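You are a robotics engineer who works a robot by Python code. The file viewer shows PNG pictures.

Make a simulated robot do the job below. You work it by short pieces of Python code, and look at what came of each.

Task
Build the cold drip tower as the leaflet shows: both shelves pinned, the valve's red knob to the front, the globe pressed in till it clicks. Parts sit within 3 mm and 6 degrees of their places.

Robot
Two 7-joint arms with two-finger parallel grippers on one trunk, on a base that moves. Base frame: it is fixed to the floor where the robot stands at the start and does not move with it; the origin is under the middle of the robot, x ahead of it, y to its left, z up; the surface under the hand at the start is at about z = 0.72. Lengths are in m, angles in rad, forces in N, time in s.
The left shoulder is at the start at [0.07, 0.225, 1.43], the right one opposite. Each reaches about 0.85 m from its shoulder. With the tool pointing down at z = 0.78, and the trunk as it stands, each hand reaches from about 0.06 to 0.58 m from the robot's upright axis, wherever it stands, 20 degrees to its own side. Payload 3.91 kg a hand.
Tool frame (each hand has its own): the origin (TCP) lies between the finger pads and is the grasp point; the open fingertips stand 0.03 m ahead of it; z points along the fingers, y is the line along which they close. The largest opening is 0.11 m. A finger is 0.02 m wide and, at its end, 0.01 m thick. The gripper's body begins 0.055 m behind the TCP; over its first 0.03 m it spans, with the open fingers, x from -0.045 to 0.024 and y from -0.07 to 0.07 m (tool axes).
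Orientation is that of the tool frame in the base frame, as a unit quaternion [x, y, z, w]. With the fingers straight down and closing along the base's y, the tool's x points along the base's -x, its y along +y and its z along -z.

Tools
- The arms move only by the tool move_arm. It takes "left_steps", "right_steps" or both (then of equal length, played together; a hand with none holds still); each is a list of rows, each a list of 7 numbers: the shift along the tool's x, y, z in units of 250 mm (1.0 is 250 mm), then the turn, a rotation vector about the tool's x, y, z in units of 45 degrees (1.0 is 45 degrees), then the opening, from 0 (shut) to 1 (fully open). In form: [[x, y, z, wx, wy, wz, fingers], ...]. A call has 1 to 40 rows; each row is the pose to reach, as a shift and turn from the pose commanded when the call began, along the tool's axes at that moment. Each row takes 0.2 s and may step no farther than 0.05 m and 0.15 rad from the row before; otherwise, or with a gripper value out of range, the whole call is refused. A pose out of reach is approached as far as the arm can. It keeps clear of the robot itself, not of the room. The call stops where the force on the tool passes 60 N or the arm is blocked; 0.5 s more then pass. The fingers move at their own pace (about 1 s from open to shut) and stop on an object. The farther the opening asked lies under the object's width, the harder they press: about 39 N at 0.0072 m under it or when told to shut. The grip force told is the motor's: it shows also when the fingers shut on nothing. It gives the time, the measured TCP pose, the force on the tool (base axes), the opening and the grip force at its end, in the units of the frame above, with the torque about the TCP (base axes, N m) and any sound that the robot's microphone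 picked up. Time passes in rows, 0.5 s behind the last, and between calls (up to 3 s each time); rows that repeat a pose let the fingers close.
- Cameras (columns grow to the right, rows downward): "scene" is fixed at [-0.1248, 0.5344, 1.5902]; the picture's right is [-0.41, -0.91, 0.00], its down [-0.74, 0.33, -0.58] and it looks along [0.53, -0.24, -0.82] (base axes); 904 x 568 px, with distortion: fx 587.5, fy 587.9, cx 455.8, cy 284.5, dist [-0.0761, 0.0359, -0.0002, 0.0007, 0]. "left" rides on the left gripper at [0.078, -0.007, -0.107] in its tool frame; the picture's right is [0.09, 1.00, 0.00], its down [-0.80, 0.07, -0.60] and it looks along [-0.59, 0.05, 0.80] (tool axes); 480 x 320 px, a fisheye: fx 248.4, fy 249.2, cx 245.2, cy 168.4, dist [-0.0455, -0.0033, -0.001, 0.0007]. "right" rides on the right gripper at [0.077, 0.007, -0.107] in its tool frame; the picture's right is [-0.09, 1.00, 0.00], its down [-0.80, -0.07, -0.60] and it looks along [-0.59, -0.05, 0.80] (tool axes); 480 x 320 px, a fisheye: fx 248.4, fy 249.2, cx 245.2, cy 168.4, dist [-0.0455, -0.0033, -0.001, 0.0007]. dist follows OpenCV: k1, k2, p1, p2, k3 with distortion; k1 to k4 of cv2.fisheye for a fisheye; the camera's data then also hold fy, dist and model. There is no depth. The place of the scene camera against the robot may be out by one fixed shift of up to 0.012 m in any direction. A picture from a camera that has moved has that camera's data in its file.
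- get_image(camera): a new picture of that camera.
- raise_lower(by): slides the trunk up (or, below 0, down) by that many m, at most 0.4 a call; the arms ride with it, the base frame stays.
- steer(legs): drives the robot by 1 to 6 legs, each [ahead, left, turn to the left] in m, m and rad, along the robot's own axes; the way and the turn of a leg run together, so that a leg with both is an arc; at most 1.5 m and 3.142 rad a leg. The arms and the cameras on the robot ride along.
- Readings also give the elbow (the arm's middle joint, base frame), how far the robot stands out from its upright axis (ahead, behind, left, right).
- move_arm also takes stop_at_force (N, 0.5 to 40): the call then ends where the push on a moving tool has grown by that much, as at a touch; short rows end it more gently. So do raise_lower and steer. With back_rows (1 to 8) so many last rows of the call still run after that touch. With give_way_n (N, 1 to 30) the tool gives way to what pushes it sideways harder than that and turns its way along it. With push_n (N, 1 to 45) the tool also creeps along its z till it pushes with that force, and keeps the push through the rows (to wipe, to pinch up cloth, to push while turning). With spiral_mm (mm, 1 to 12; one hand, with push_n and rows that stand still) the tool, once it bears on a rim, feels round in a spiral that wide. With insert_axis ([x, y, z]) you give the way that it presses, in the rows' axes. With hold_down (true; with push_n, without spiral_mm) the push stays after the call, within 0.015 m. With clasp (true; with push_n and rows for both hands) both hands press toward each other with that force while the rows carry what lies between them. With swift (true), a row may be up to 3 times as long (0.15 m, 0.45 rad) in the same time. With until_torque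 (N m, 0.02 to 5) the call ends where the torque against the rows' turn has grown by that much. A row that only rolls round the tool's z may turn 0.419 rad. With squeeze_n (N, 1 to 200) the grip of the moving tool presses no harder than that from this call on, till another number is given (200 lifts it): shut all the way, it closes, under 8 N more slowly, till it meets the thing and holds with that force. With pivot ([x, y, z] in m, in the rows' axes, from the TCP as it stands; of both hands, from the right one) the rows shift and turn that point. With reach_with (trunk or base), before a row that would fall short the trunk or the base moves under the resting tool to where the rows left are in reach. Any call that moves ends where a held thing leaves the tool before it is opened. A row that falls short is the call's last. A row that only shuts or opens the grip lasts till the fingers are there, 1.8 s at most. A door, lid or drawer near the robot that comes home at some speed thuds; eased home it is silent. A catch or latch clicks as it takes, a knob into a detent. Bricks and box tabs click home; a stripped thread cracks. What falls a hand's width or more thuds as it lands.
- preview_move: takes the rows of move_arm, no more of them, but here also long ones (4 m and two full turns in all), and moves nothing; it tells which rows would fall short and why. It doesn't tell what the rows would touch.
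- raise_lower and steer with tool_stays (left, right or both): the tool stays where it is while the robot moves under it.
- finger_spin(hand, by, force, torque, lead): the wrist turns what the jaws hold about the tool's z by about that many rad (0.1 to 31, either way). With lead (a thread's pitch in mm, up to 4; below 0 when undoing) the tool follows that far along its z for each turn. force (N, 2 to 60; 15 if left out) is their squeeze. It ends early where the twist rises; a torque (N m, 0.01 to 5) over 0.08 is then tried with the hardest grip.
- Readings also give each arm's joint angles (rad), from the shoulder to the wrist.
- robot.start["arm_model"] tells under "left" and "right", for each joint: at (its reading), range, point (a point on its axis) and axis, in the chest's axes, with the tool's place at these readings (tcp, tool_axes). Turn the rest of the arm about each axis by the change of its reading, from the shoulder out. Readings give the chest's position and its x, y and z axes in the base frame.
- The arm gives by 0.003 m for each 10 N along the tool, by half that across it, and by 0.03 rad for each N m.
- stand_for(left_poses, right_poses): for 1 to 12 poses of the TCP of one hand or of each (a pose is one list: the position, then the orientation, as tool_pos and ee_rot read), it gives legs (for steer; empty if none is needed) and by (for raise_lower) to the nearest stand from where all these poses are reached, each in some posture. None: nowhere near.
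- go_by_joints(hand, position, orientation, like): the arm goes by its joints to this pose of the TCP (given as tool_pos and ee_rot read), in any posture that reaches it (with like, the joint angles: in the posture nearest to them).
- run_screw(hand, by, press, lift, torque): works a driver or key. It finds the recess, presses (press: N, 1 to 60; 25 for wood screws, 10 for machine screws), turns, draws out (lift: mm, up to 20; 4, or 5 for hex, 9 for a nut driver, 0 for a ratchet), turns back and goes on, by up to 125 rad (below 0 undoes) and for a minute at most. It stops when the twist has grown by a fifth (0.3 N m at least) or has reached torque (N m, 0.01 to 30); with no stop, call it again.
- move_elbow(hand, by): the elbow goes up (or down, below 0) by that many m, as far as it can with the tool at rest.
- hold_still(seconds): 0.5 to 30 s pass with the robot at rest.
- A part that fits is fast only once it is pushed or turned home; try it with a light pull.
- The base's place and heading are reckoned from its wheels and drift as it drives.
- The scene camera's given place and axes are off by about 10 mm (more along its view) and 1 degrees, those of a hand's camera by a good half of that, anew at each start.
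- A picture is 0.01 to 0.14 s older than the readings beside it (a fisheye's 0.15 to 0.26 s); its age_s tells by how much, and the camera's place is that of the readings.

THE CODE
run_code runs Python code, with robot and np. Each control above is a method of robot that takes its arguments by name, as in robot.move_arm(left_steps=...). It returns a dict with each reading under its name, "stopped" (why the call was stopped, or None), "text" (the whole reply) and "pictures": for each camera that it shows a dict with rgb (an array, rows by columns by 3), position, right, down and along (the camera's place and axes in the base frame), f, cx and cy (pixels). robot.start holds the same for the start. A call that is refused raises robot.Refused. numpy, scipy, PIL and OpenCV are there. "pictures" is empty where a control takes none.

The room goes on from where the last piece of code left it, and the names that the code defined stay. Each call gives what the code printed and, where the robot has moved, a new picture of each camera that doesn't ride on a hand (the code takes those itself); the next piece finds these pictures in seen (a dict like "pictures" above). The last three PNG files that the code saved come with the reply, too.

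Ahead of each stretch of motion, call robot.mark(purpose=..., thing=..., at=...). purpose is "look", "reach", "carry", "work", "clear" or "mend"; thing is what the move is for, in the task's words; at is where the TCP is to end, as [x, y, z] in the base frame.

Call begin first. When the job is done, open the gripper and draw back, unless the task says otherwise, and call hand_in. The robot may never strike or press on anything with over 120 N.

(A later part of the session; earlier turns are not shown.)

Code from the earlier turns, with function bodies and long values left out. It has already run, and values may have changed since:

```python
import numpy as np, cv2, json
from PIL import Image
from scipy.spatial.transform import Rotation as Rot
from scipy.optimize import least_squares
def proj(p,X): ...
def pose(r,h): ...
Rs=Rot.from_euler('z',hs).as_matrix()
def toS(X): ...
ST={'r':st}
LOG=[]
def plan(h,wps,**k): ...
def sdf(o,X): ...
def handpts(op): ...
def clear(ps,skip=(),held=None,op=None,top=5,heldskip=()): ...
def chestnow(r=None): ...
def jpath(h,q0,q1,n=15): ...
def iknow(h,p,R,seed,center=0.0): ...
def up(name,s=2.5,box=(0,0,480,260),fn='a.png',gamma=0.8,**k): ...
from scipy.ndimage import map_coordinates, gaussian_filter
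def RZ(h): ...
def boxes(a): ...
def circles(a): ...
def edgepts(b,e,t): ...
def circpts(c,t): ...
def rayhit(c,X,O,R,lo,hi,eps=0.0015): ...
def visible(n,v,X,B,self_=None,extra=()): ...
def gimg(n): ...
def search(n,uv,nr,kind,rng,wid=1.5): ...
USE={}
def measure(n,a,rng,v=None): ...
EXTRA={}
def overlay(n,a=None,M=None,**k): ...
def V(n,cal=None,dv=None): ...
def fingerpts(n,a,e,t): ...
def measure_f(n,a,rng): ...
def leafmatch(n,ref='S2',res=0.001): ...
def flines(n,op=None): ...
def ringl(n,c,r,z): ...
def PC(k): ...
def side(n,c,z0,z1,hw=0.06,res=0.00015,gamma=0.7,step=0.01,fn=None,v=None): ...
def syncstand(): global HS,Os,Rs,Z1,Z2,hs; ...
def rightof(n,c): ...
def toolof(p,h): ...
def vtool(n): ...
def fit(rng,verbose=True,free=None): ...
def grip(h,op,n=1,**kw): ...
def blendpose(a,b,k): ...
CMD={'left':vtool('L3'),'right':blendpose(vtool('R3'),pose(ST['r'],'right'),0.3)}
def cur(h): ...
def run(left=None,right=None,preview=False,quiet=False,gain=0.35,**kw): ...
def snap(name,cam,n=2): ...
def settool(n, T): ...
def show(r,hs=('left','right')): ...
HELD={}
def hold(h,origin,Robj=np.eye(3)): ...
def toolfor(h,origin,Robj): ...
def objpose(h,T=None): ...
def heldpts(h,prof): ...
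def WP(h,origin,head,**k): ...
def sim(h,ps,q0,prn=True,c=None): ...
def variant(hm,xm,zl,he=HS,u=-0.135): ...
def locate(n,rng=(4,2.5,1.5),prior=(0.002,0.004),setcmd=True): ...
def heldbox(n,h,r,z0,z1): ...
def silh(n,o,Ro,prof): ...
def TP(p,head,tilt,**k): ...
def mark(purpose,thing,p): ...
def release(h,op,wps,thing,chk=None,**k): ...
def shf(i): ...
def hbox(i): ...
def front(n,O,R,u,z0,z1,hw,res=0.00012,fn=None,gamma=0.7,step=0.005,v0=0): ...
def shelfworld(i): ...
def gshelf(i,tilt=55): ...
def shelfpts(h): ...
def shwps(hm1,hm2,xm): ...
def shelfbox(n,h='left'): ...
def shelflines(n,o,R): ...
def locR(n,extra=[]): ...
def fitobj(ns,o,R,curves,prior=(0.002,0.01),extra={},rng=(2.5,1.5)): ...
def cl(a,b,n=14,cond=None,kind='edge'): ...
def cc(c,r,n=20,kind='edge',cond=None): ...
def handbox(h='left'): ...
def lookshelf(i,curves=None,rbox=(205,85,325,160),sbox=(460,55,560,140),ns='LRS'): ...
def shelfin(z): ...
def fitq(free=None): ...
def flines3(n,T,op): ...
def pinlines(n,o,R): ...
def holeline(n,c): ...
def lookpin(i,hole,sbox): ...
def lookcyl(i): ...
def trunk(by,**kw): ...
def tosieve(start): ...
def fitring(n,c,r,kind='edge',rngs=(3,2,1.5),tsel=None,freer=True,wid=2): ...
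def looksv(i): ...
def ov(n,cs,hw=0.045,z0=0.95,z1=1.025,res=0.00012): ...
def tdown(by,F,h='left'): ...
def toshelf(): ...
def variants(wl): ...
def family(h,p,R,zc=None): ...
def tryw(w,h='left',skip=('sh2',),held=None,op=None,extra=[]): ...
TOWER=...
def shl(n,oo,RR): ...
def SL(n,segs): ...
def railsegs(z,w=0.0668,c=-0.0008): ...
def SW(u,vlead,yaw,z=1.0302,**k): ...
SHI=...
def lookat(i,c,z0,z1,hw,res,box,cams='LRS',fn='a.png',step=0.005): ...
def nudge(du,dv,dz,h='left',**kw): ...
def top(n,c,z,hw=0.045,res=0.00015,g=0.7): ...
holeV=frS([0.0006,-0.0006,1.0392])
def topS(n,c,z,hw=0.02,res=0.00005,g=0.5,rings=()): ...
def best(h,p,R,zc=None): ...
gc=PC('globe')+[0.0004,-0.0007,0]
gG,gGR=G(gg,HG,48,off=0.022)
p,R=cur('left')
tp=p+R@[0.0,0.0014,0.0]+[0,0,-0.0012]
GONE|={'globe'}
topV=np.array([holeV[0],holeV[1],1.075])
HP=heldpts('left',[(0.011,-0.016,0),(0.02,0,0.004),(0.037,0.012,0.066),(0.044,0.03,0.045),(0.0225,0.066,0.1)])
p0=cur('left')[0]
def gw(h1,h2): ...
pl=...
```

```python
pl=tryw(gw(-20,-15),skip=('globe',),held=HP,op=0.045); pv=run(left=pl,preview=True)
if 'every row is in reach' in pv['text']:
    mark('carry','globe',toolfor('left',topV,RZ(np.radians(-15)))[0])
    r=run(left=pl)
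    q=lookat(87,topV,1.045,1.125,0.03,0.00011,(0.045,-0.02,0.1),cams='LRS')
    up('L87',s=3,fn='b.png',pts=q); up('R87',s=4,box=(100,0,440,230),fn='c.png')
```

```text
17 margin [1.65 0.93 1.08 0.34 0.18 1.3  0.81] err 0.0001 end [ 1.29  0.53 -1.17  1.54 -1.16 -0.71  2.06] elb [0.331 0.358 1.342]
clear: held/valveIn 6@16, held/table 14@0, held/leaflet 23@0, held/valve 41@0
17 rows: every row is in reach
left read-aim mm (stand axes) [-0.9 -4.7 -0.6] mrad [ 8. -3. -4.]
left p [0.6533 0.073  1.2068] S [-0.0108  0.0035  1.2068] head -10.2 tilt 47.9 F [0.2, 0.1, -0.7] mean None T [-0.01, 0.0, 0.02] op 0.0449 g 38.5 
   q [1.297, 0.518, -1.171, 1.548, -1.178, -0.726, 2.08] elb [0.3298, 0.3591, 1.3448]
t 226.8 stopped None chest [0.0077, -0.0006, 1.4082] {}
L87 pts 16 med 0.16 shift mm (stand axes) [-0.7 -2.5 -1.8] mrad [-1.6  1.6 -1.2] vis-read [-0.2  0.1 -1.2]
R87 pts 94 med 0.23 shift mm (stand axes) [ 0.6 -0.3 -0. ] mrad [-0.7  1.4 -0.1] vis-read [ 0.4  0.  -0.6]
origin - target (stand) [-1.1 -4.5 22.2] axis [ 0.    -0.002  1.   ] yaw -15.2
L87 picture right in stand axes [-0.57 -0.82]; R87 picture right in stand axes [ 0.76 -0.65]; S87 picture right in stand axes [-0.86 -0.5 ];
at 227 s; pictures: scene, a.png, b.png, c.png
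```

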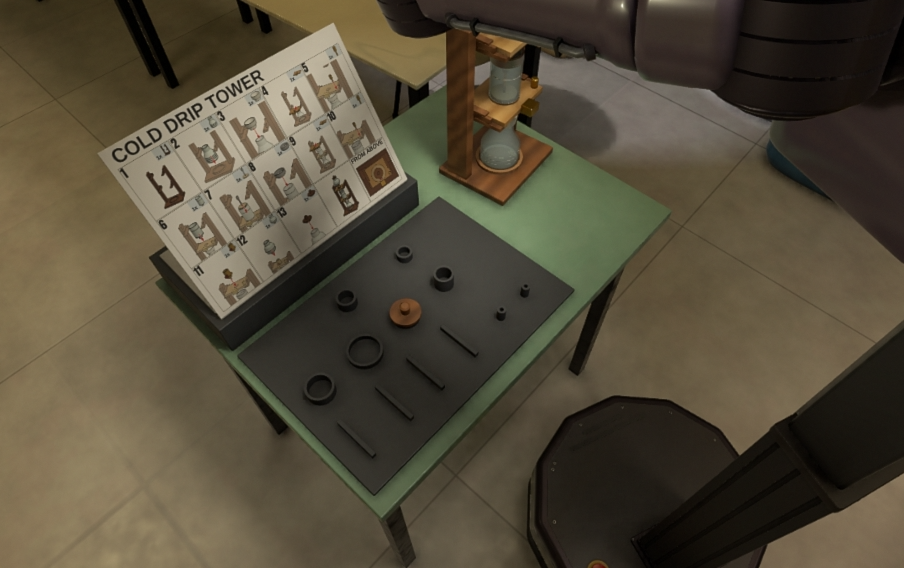

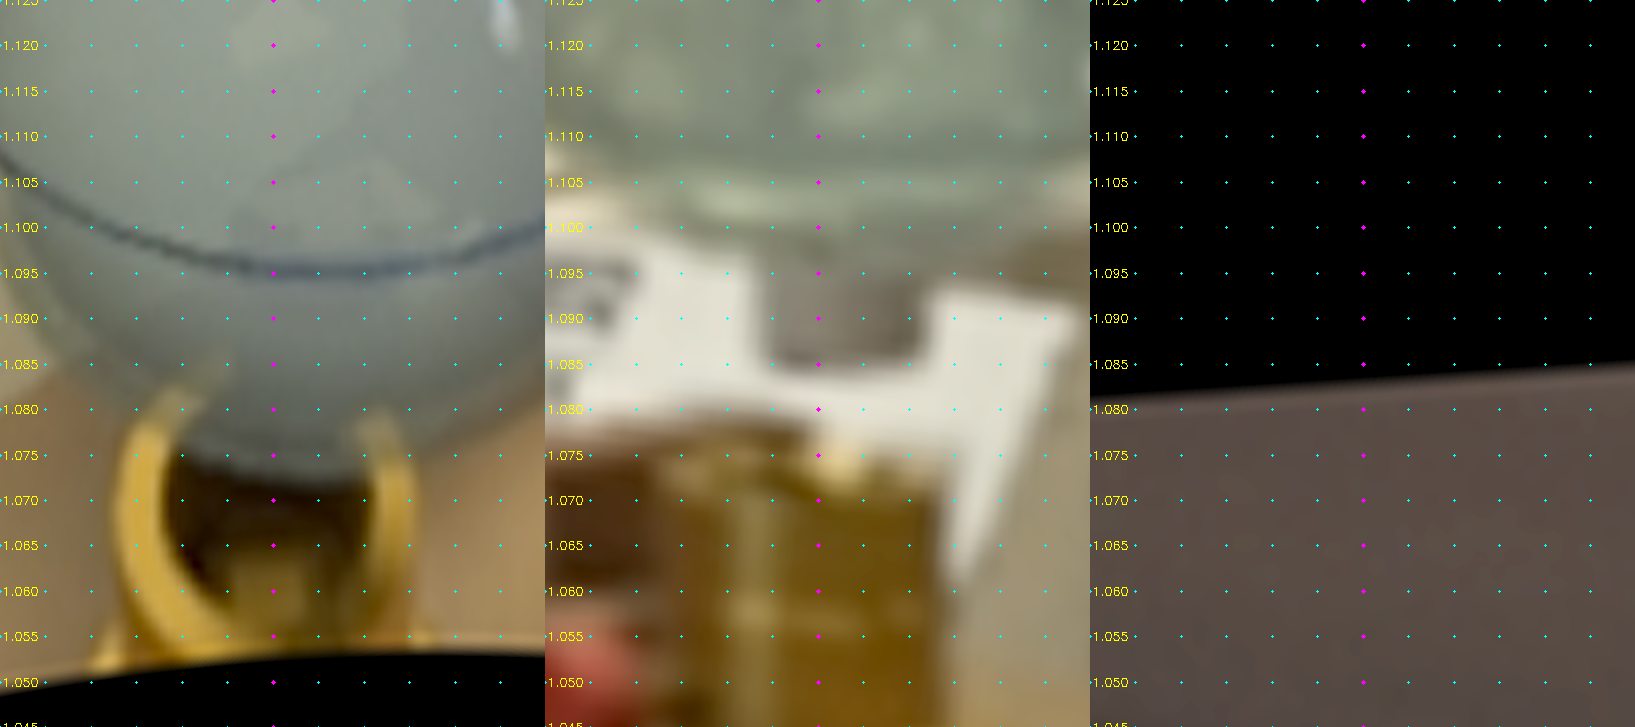

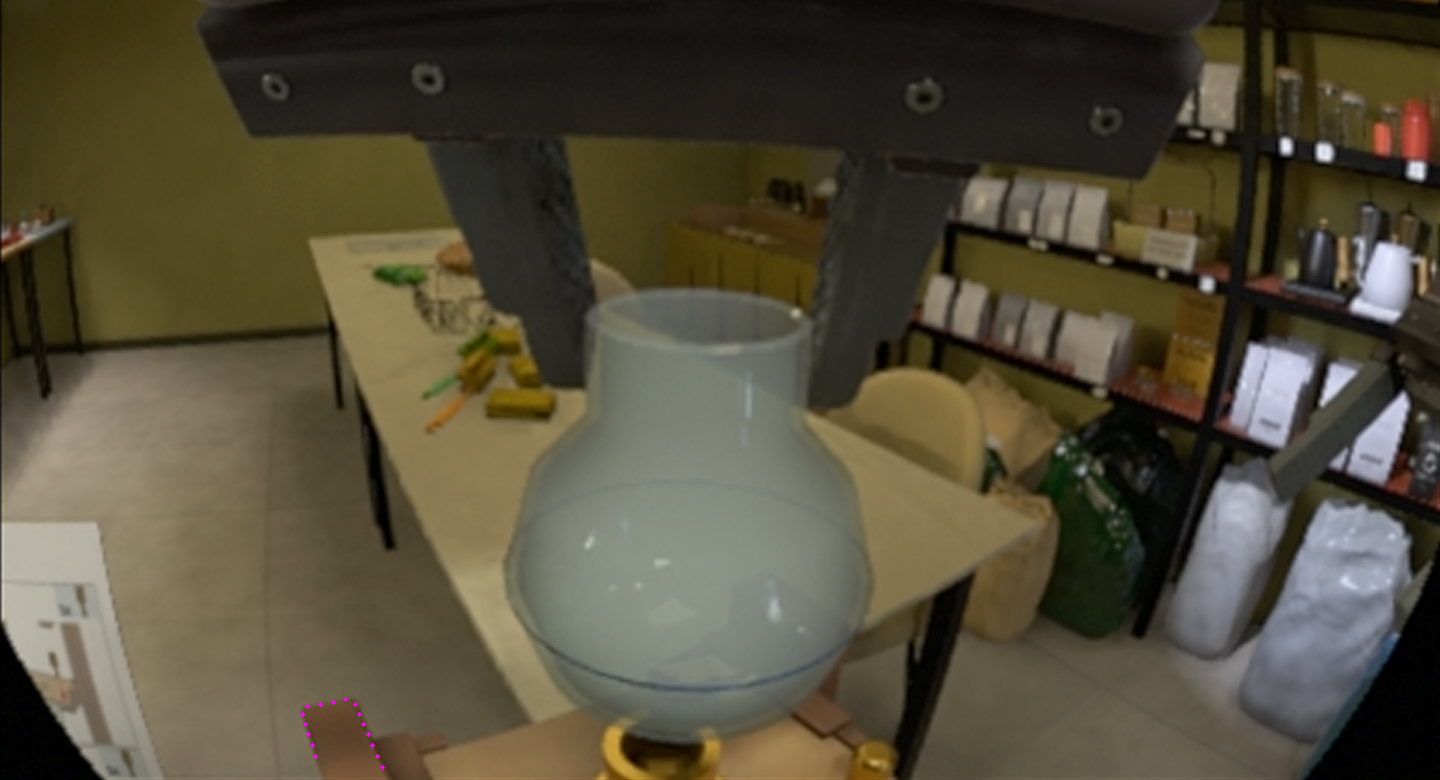

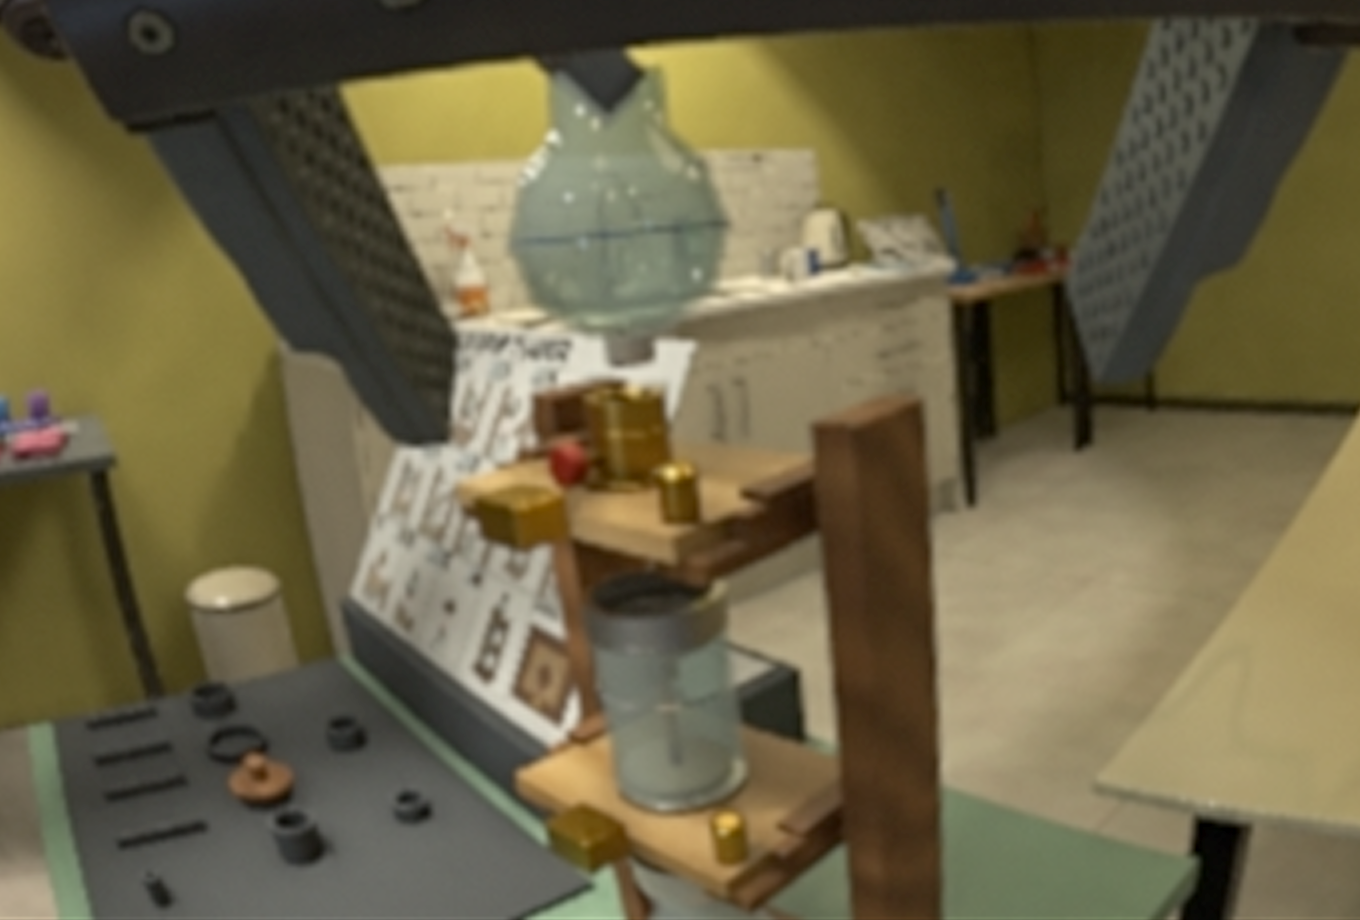

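```python
def darkring(n,c,r,tsel):
    v=V(n); I=gimg(n).mean(2); x=np.array([c[0],c[1],c[2]]); t=np.linspace(0,2*np.pi,120,endpoint=False); t=t[tsel(t)]
    for g in (8,4,2):
        uv=proj(v,circpts((x,r),t)); tg=proj(v,circpts((x,r),t+1e-3))-uv; tg/=np.linalg.norm(tg,axis=1,keepdims=True); nr=np.stack([-tg[:,1],tg[:,0]],1)
        s=np.arange(-g-2,g+2.01,0.1); qq=uv[:,None]+s[None,:,None]*nr[:,None]; pr=map_coordinates(I,[qq[...,1],qq[...,0]],order=3,mode='nearest')
        k=np.arange(20,len(s)-20); d=np.minimum(pr[:,k-20],pr[:,k+20])-pr[:,k]; j=d.argmax(1); ok=d.max(1)>4; m=(uv+s[k][j][:,None]*nr)[ok]
        def f(y):
            e=((proj(v,circpts((y,r),t[ok]))-m)*nr[ok]).sum(1)/0.3
            return np.r_[np.sign(e)*np.sqrt(np.log1p(e*e)),(y[2]-c[2])/0.002]
        x=least_squares(f,x,x_scale=1e-3).x
    e=((proj(v,circpts((x,r),t[ok]))-m)*nr[ok]).sum(1); print(n,'blue ring',toS(x),ok.sum(),np.median(np.abs(e)).round(2)); return x
def globeoff(i):
    n='L%d'%i; o,Ro=objpose('left'); cp=V(n)['position']; a=np.arctan2(cp[1]-o[1],cp[0]-o[0])
    b=darkring(n,o+[0,0,0.0375],0.0433,lambda t:np.cos(t-a)>0.3)
    rim,_=fitring(n,o+[0,0,0.098],0.0212,kind='ridge',wid=3)
    d=topV-cp; d[2]=0; d/=np.linalg.norm(d); rt=np.array([d[1],-d[0],0])
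    print('lateral mm: ring',((b-topV)@rt*1000).round(1),'rim',((rim-topV)@rt*1000).round(1),'model',((o-topV)@rt*1000).round(1))
globeoff(87)
Image.fromarray(np.hstack([side(n,topV,1.05,1.2,0.05,res=0.00015,step=0.005) for n in ('L87','R87')])).save('a.png')
```

```text
L87 blue ring [ 0.0022 -0.0069  1.1319] 38 0.11
L87 ring [0.667  0.0706 0.0216] S [-0.     -0.0052  1.1952] n 60 med 0.16
lateral mm: ring 4.2 rim 4.2 model 4.3
at 227 s; pictures: a.png
```

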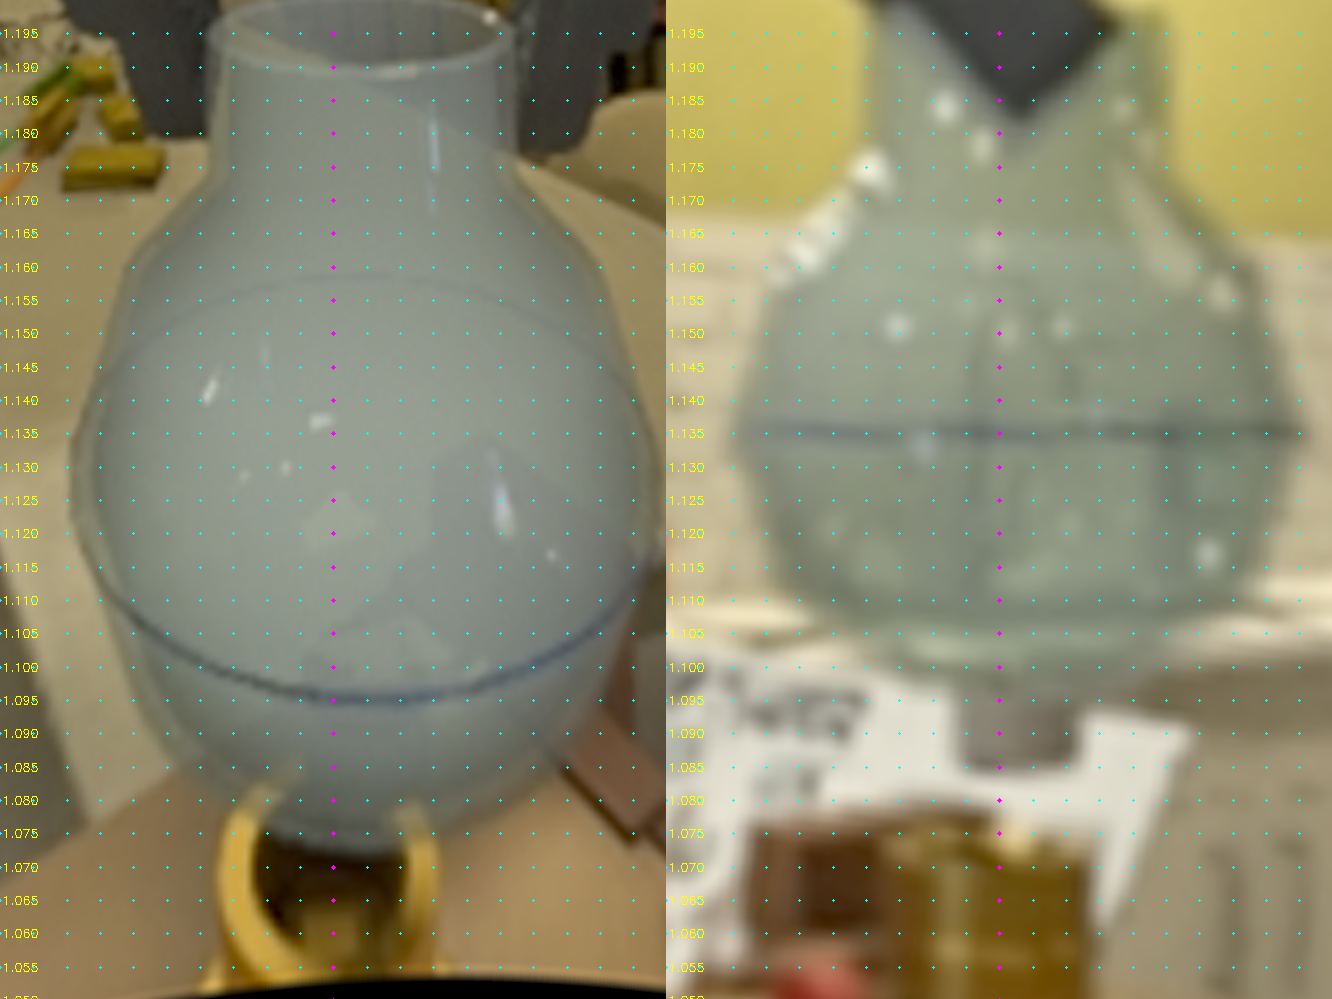

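```python
p0,R0=cur('left')
pl=plan('left',[dict(p=p0+Rs@[-0.0008,0.006,-0.004],v=0.008,b=0.003),dict(p=p0+Rs@[-0.0008,0.006,-0.0075],v=0.008)])
r=run(left=pl,stop_at_force=4)
q=lookat(88,topV,1.045,1.125,0.03,0.00011,(0.045,-0.02,0.1),cams='LR'); globeoff(88)
Image.fromarray(np.hstack([side(n,topV,1.05,1.11,0.03,res=0.00008,step=0.005) for n in ('L88','R88')])).save('a.png')
```

```text
left read-aim mm (stand axes) [1.6 0.3 1.7] mrad [ 8. -4. -0.]
left p [0.6507 0.0789 1.1998] S [-0.0102  0.0099  1.1998] head -10.1 tilt 47.9 F [-0.5, -0.7, -0.2] mean None T [0.0, 0.03, 0.03] op 0.0449 g 38.9 
   q [1.279, 0.541, -1.173, 1.574, -1.164, -0.73, 2.075] elb [0.3288, 0.3619, 1.3387]
t 228.4 stopped None chest [0.0077, -0.0006, 1.4082] {}
L88 pts 21 med 0.17 shift mm (stand axes) [-0.1  0.7 -1.9] mrad [0.4 1.1 0.5] vis-read [-1.3  0.7 -2.7]
R88 pts 94 med 0.26 shift mm (stand axes) [-0.1  0.3  0.4] mrad [-1.   0.8 -0. ] vis-read [ 0.7  0.5 -0.1]
origin - target (stand) [-1.6  2.9 13.7] axis [-0.    -0.005  1.   ] yaw -15.2
L88 picture right in stand axes [-0.6 -0.8]; R88 picture right in stand axes [ 0.76 -0.65]; S88 picture right in stand axes [-0.86 -0.5 ]; L88 blue ring [0.0003 0.0011 1.125 ] 36 0.12
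L88 ring [0.6631 0.0764 0.0215] S [-0.0006  0.0017  1.1867] n 60 med 0.14
lateral mm: ring -1.2 rim -1.1 model -1.4
at 228 s; pictures: scene, a.png
```

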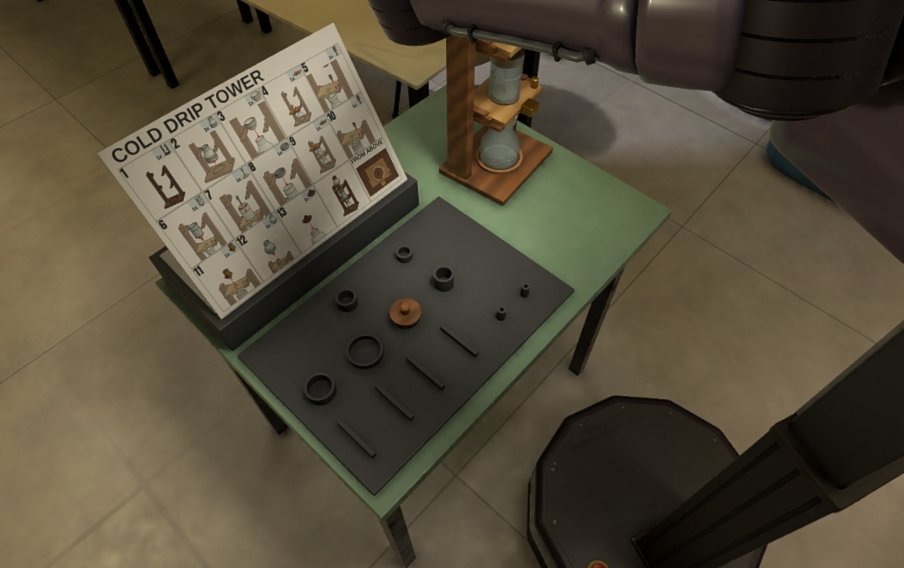

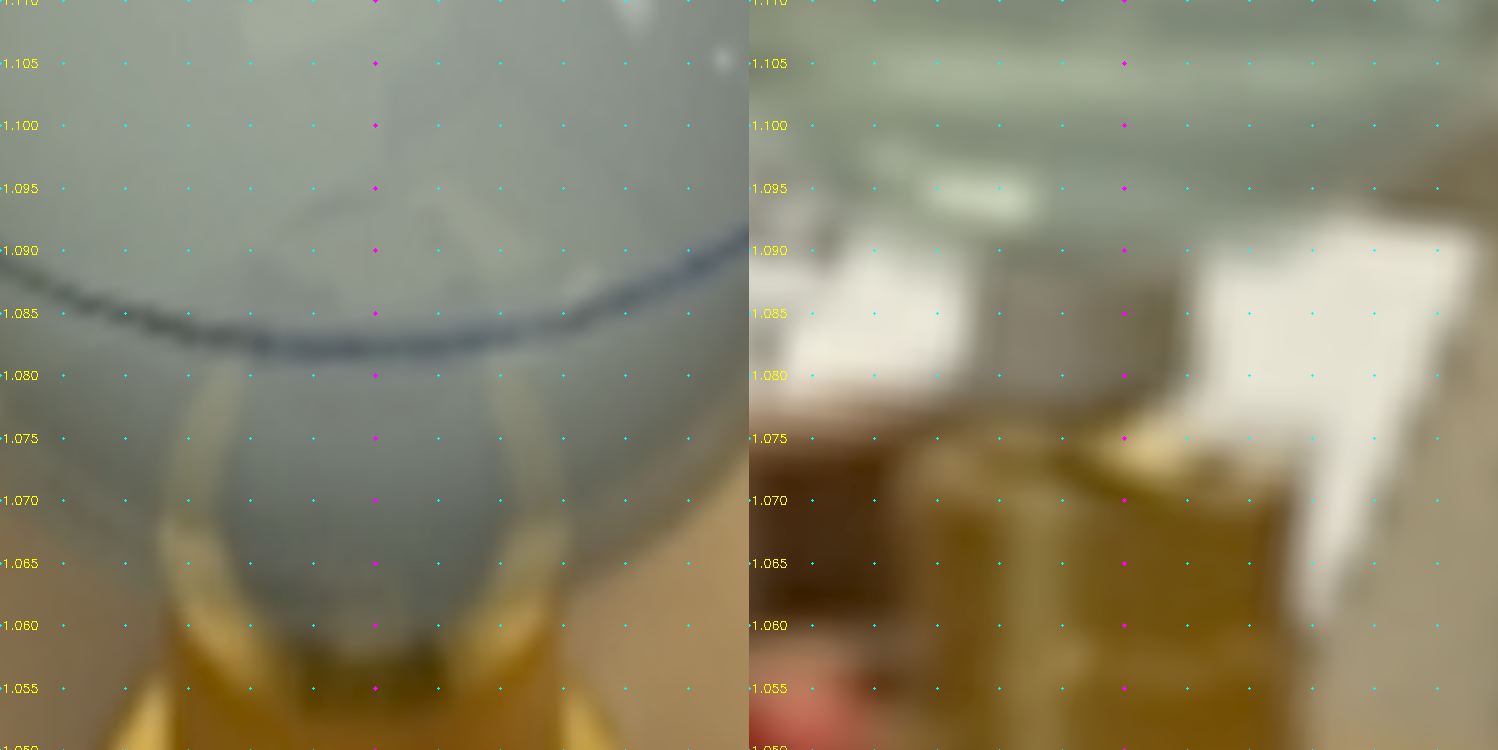

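```python
p0,R0=cur('left'); m0=pose(ST['r'],'left')
pl=[(p0+Rs@[0.0009,-0.0012,0]-[0,0,d],R0,0.0) for d in (0.0003,0.002,0.004,0.007,0.010,0.012,0.014,0.016,0.018)]
r=run(left=pl,stop_at_force=4.5); print(r['text'][-600:])
print((pose(r,'left')[0]-m0[0])@Rs)
q=lookat(89,topV,1.045,1.125,0.03,0.00011,(0.045,-0.02,0.1),cams='LR'); globeoff(89)
Image.fromarray(np.hstack([side(n,topV,1.05,1.11,0.03,res=0.00008,step=0.005) for n in ('L89','R89')])).save('a.png')
```

```text
left read-aim mm (stand axes) [-0.8  0.8  5.3] mrad [ 0. -6. -1.]
left p [0.6495 0.0785 1.1844] S [-0.0114  0.0102  1.1844] head -10.2 tilt 47.7 F [1.1, 0.1, 2.3] mean None T [0.02, -0.08, -0.02] op 0.0449 g 38.5 
   q [1.251, 0.546, -1.19, 1.567, -1.105, -0.74, 2.037] elb [0.3267, 0.3656, 1.331]
t 230.4 stopped None chest [0.0074, -0.0006, 1.4083] {}
 -0.181, 1.1348]
right_ee_rot: [-0.529, 0.731, 0.254, 0.35]
right_contact_force: [-0.6, -0.1, 0.1]
right_torque: [0.04, 0.02, 0.02]
right_opening: 0.0988
right_grip_force: 0.1
right_joint angles: [0.869, 0.538, -0.387, 1.031, -1.454, -0.082, 0.368]
right_elbow: [0.2857, -0.3713, 1.2555]
left joints allow a turn about the tool's z of: [5.76, -3.491]
trunk travel left (down, up): [-0.902, 0.038]
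robot x, y, heading: [0.0014, -0.001, 0.002]
stands out: [0.699, 0.265, 0.442, 0.447]
chest position: [0.0074, -0.0006, 1.4083]
chest axes: [[1.0, 0.0, -0.005], [0.0, 1.0, 0.0006], [0.005, -0.0006, 1.0]]
[-0.0012  0.0002 -0.0154]
L89 pts 30 med 0.24 shift mm (stand axes) [ 3.5 -0.  -0.8] mrad [0.1 0.7 1.2] vis-read [ 3.9 -0.4 -3.9]
R89 pts 89 med 0.23 shift mm (stand axes) [ 0.2 -0.   0. ] mrad [-0.5  1.   0.1] vis-read [ 1.4  0.6 -0.4]
origin - target (stand) [ 2.6  2.1 -3. ] axis [-0.002 -0.006  1.   ] yaw -15.1
L89 picture right in stand axes [-0.61 -0.79]; R89 picture right in stand axes [ 0.76 -0.65]; S89 picture right in stand axes [-0.86 -0.5 ]; L89 blue ring [ 0.0051 -0.0002  1.1075] 35 0.09
L89 ring [0.667  0.0778 0.0217] S [0.0035 0.001  1.17  ] n 60 med 0.13
lateral mm: ring -3.0 rim -3.0 model -3.3
at 230 s; pictures: scene, a.png
```

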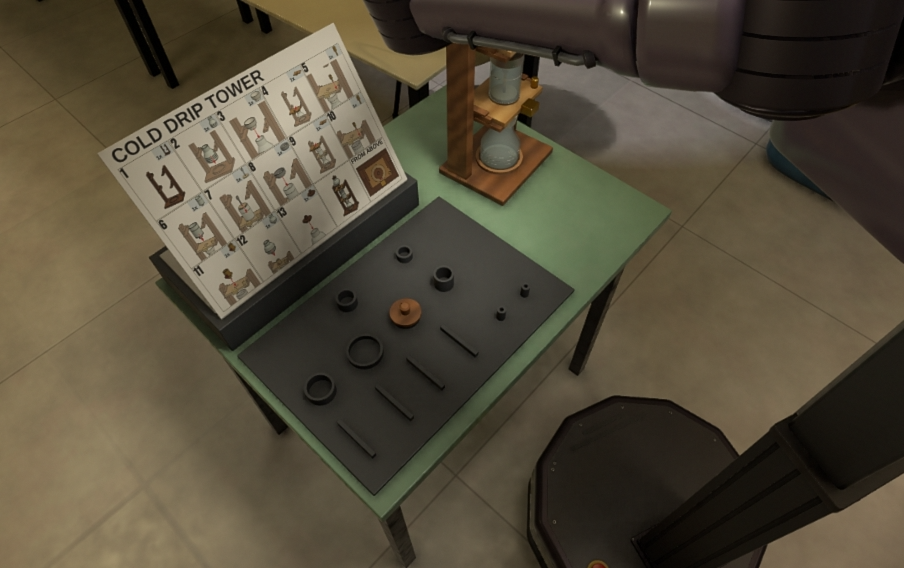

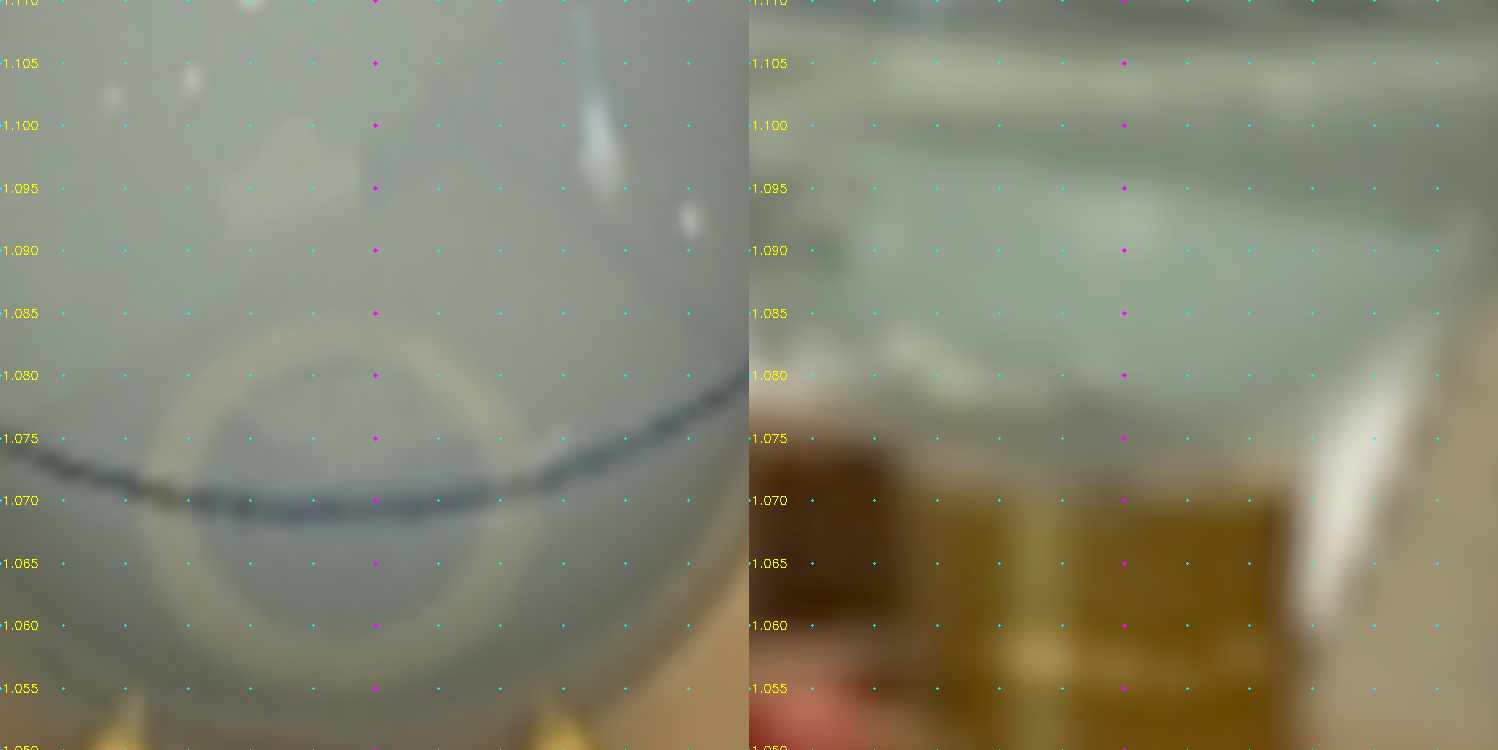

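```python
print(r['text'][:700]); print(r.keys())
for r_ in LOG:
    if any(w in r_['text'].lower() for w in ('sound','click','thud','heard')): print(r_['time_s'],[l for l in r_['text'].split('\n') if any(w in l.lower() for w in ('sound','click','thud','heard'))])
Image.fromarray(np.hstack([side(n,topV,1.03,1.19,0.05,res=0.00018,step=0.005) for n in ('R88','R89')])).save('a.png')
```

```text
time_s: 230.4
left_tool_pos: [0.6495, 0.0785, 1.1844]
left_ee_rot: [0.086, 0.929, -0.031, 0.36]
left_contact_force: [1.1, 0.1, 2.3]
left_torque: [0.02, -0.08, -0.02]
left_opening: 0.0449
left_grip_force: 38.5
left_joint angles: [1.251, 0.546, -1.19, 1.567, -1.105, -0.74, 2.037]
left_elbow: [0.3267, 0.3656, 1.331]
right_tool_pos: [0.6322, -0.181, 1.1348]
right_ee_rot: [-0.529, 0.731, 0.254, 0.35]
right_contact_force: [-0.6, -0.1, 0.1]
right_torque: [0.04, 0.02, 0.02]
right_opening: 0.0988
right_grip_force: 0.1
right_joint angles: [0.869, 0.538, -0.387, 1.031, -1.454, -0.082, 0.368]
right_elbow: [0.2857, -0.3713, 1.2555]
left joints allow a turn about the tool's z of: [5.76, -3.491]
trunk trav
dict_keys(['stopped', 'text', 'time_s', 'left_tool_pos', 'left_ee_rot', 'left_contact_force', 'left_torque', 'left_opening', 'left_grip_force', 'left_joint angles', 'left_elbow', 'right_tool_pos', 'right_ee_rot', 'right_contact_force', 'right_torque', 'right_opening', 'right_grip_force', 'right_joint angles', 'right_elbow', "left joints allow a turn about the tool's z of", 'trunk travel left (down, up)', 'robot x, y, heading', 'stands out', 'chest position', 'chest axes', 'pictures'])
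at 230 s; pictures: a.png
```

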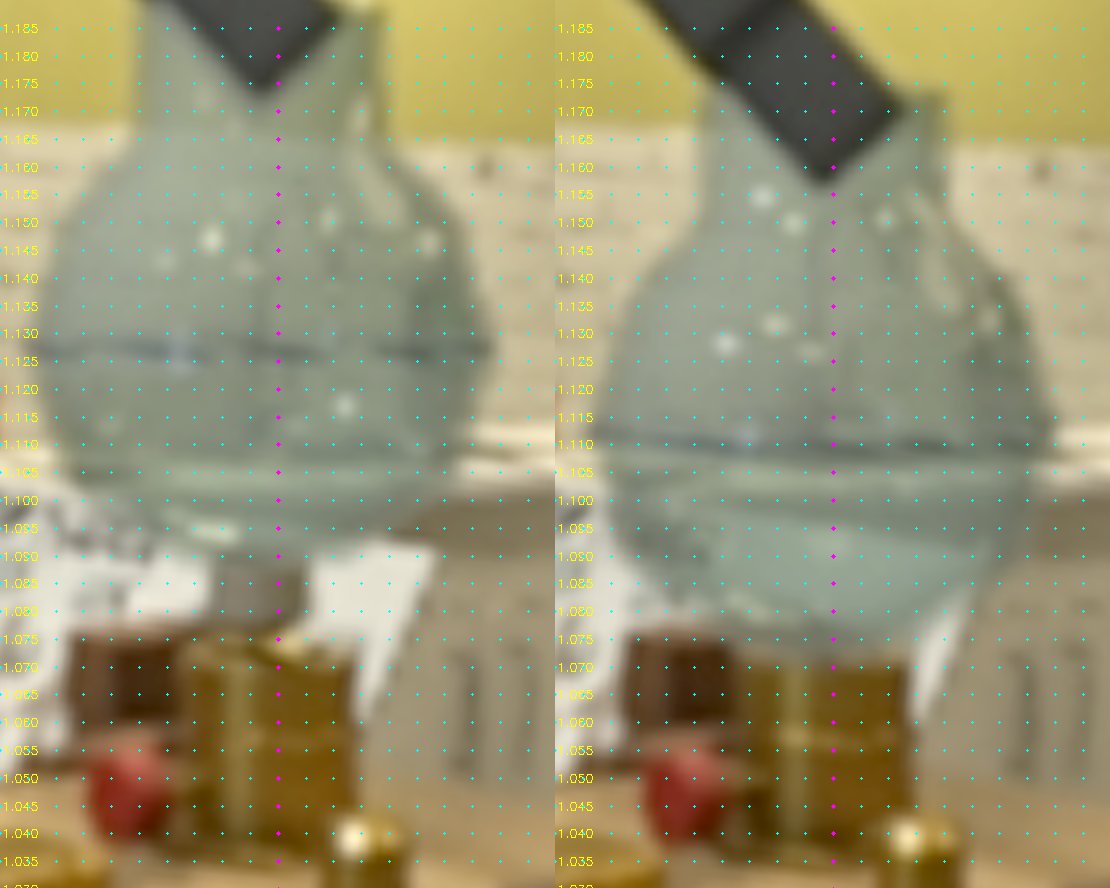

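```python
CMD['left']=pose(ST['r'],'left'); p0,R0=cur('left'); m0=pose(ST['r'],'left')
mark('work','globe',p0-[0,0,0.002])
pl=[(p0-[0,0,d],R0,0.0) for d in np.arange(1,9)*0.0015]
r=run(left=pl,stop_at_force=15); print([l for l in r['text'].split('\n') if any(w in l.lower() for w in ('sound','click','thud','heard'))])
print((pose(r,'left')[0]-m0[0])@Rs)
snap('R90','right'); snap('L90','left'); locR('R90',TOWER+SHI)
Image.fromarray(np.hstack([side(n,topV,1.03,1.19,0.05,res=0.00018,step=0.005) for n in ('R89','R90')])).save('a.png')
```

```text
left read-aim mm (stand axes) [ 0.7 -2.1 10.3] mrad [-6. -7.  2.]
left p [0.6512 0.077  1.1827] S [-0.0106  0.008   1.1827] head -10.1 tilt 47.1 F [2.0, -2.1, 0.8] mean None T [-0.14, -0.29, -0.01] op 0.0449 g 38.0 
   q [1.265, 0.557, -1.215, 1.576, -1.084, -0.733, 2.042] elb [0.3234, 0.3699, 1.3334]
t 232.6 stopped stopped in row 8 (left hand): the force on the tool changed by as much as was asked; the commanded pose now lies on the row's line, as far along as the tool got chest [0.0071, -0.0012, 1.4064] {'heard': 'snap', 'stopped in row 8 (left hand)': "the force on the tool changed by as much as was asked; the commanded pose now lies on the row's line, as far along as the tool got"}
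['heard: snap']
[ 0.0007 -0.0021 -0.0017]
R90 pts 101 med 0.28 shift mm (stand axes) [-0.4 -1.1 -0. ] mrad [ 1.8 -0.4 -0.4] vis-read [ 1.2 -0.1 -0.3]
at 233 s; pictures: scene, a.png
```

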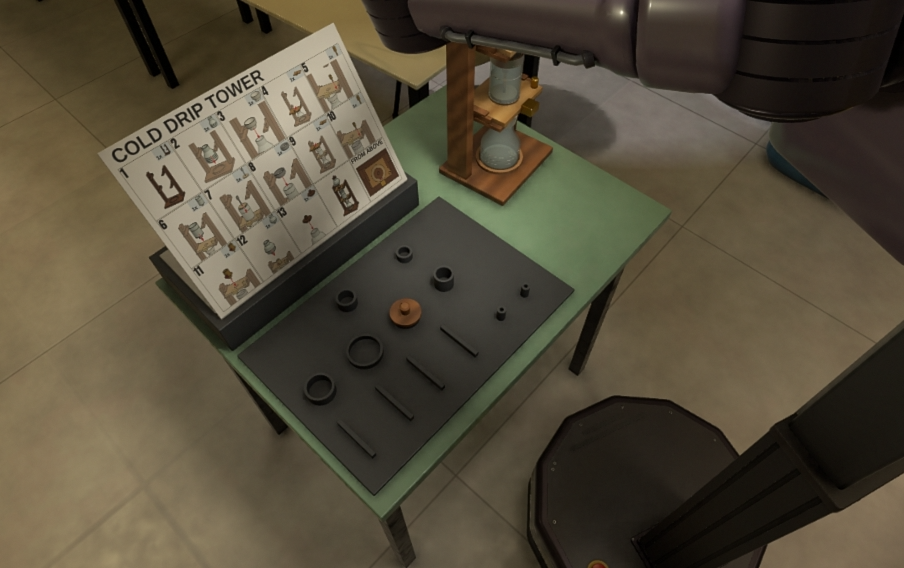

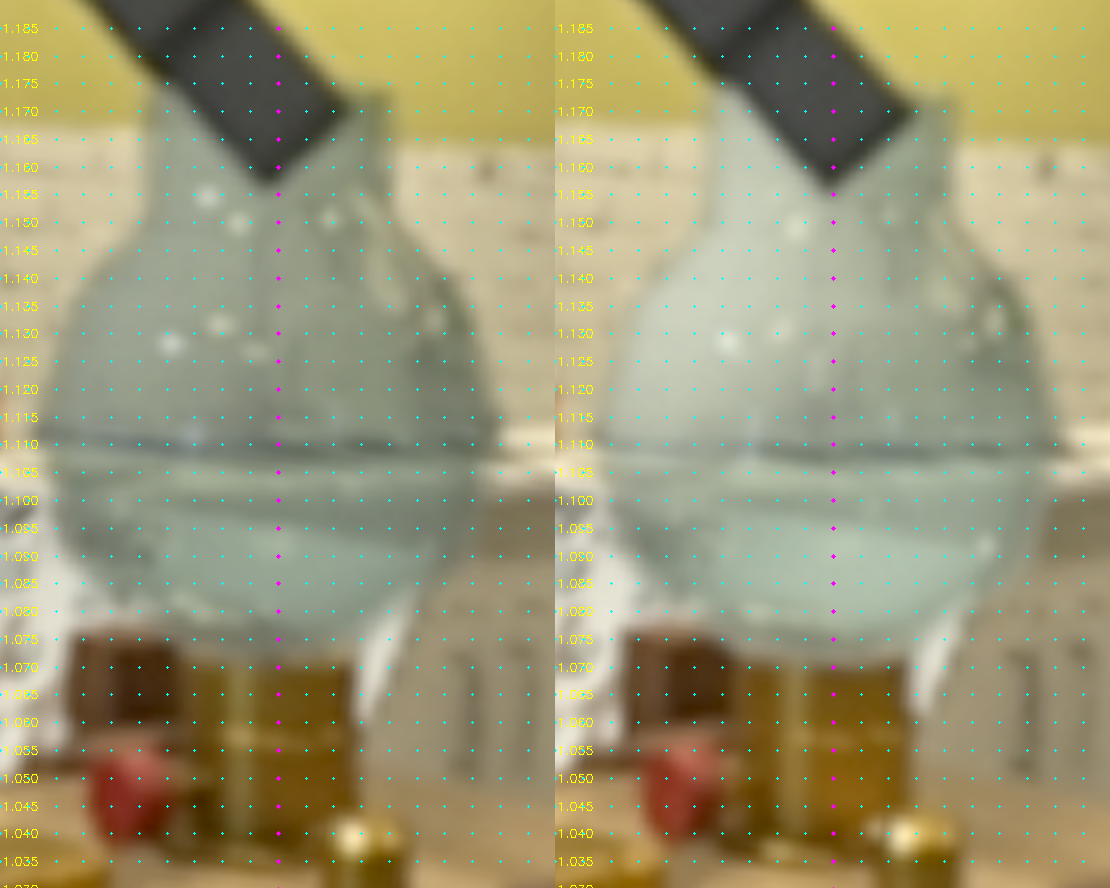

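```python
p0,R0=cur('left'); m0=pose(ST['r'],'left')
mark('work','globe',p0+[0,0,0.003])
pl=[(p0+Rs@[0.0002,-0.0009,0]*k+[0,0,d],R0,0.0) for k,d in ((0.6,0.0015),(1,0.003),(1,0.004),(1,0.004),(1,0.004))]
r=run(left=pl,stop_at_force=5)
print((pose(r,'left')[0]-m0[0])@Rs)
snap('R91','right'); snap('L91','left'); locR('R91',TOWER+SHI)
Image.fromarray(np.hstack([side(n,topV,1.02,1.12,0.045,res=0.00013,step=0.005) for n in ('R90','R91')])).save('a.png')
```

```text
left read-aim mm (stand axes) [ 1.7  1.9 -1.2] mrad [ 3.  3. -2.]
left p [0.6524 0.0788 1.1855] S [-0.0087  0.009   1.1855] head -10.2 tilt 47.4 F [0.0, 0.2, -2.4] mean [0.8, -0.47, -2.62] T [-0.07, -0.15, -0.01] op 0.0449 g 38.2 
   q [1.271, 0.548, -1.208, 1.569, -1.103, -0.73, 2.049] elb [0.3251, 0.3653, 1.3331]
t 233.7 stopped None chest [0.0076, -0.0009, 1.4066] {}
[0.0019 0.001  0.0028]
R91 pts 106 med 0.24 shift mm (stand axes) [-0.7 -0.1  0.4] mrad [-0.3 -0.4  0.8] vis-read [ 0.8 -0.1 -0.1]
at 234 s; pictures: scene, a.png
```

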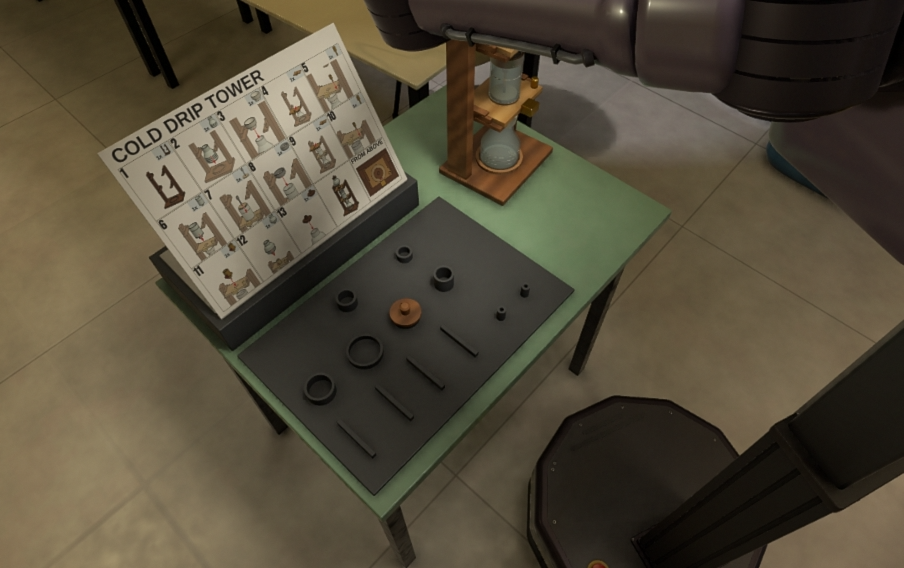

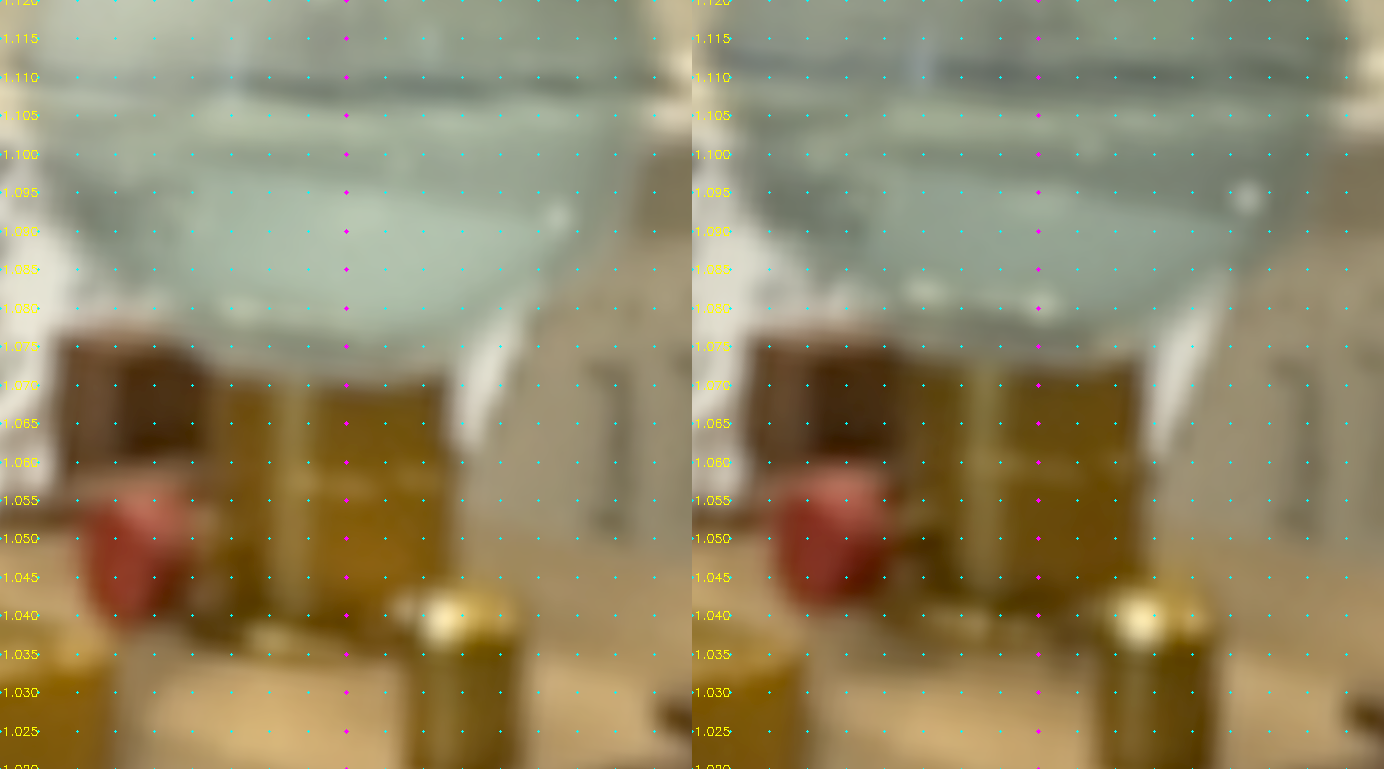

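```python
p0,R0=cur('left'); m0=pose(ST['r'],'left')
mark('work','globe',p0-[0,0,0.003])
pl=[(p0-[0,0,d],R0,0.0) for d in (0.002,0.004,0.0055,0.007,0.0085)]
r=run(left=pl,stop_at_force=5)
print((pose(r,'left')[0]-m0[0])@Rs)
snap('R92','right'); snap('L92','left'); locR('R92',TOWER+SHI)
Image.fromarray(np.hstack([side(n,topV,1.02,1.12,0.045,res=0.00013,step=0.005) for n in ('R90','R92')])).save('a.png')
lc=PC('lid')
Image.fromarray(np.hstack([side(n,lc,0.715,0.775,0.035,res=0.00012,step=0.005) for n in ('L69','L75','L17')])).save('b.png')
```

```text
left read-aim mm (stand axes) [-0.4  0.5  3.9] mrad [ 7.  7. -5.]
left p [0.6514 0.0774 1.1817] S [-0.0103  0.0083  1.1817] head -10.3 tilt 47.8 F [-0.1, -0.7, -0.4] mean None T [-0.02, -0.06, 0.01] op 0.0449 g 38.7 
   q [1.267, 0.545, -1.21, 1.562, -1.101, -0.733, 2.044] elb [0.3288, 0.3671, 1.3342]
t 235.2 stopped stopped in row 5 (left hand): the force on the tool changed by as much as was asked; the commanded pose now lies on the row's line, as far along as the tool got chest [0.0072, -0.001, 1.4066] {'stopped in row 5 (left hand)': "the force on the tool changed by as much as was asked; the commanded pose now lies on the row's line, as far along as the tool got"}
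[-0.0016 -0.0007 -0.0038]
R92 pts 106 med 0.3 shift mm (stand axes) [-0.3 -0.1 -0.1] mrad [0.2 0.  0.1] vis-read [ 0.4 -0.1 -0.3]
at 235 s; pictures: scene, a.png, b.png
```

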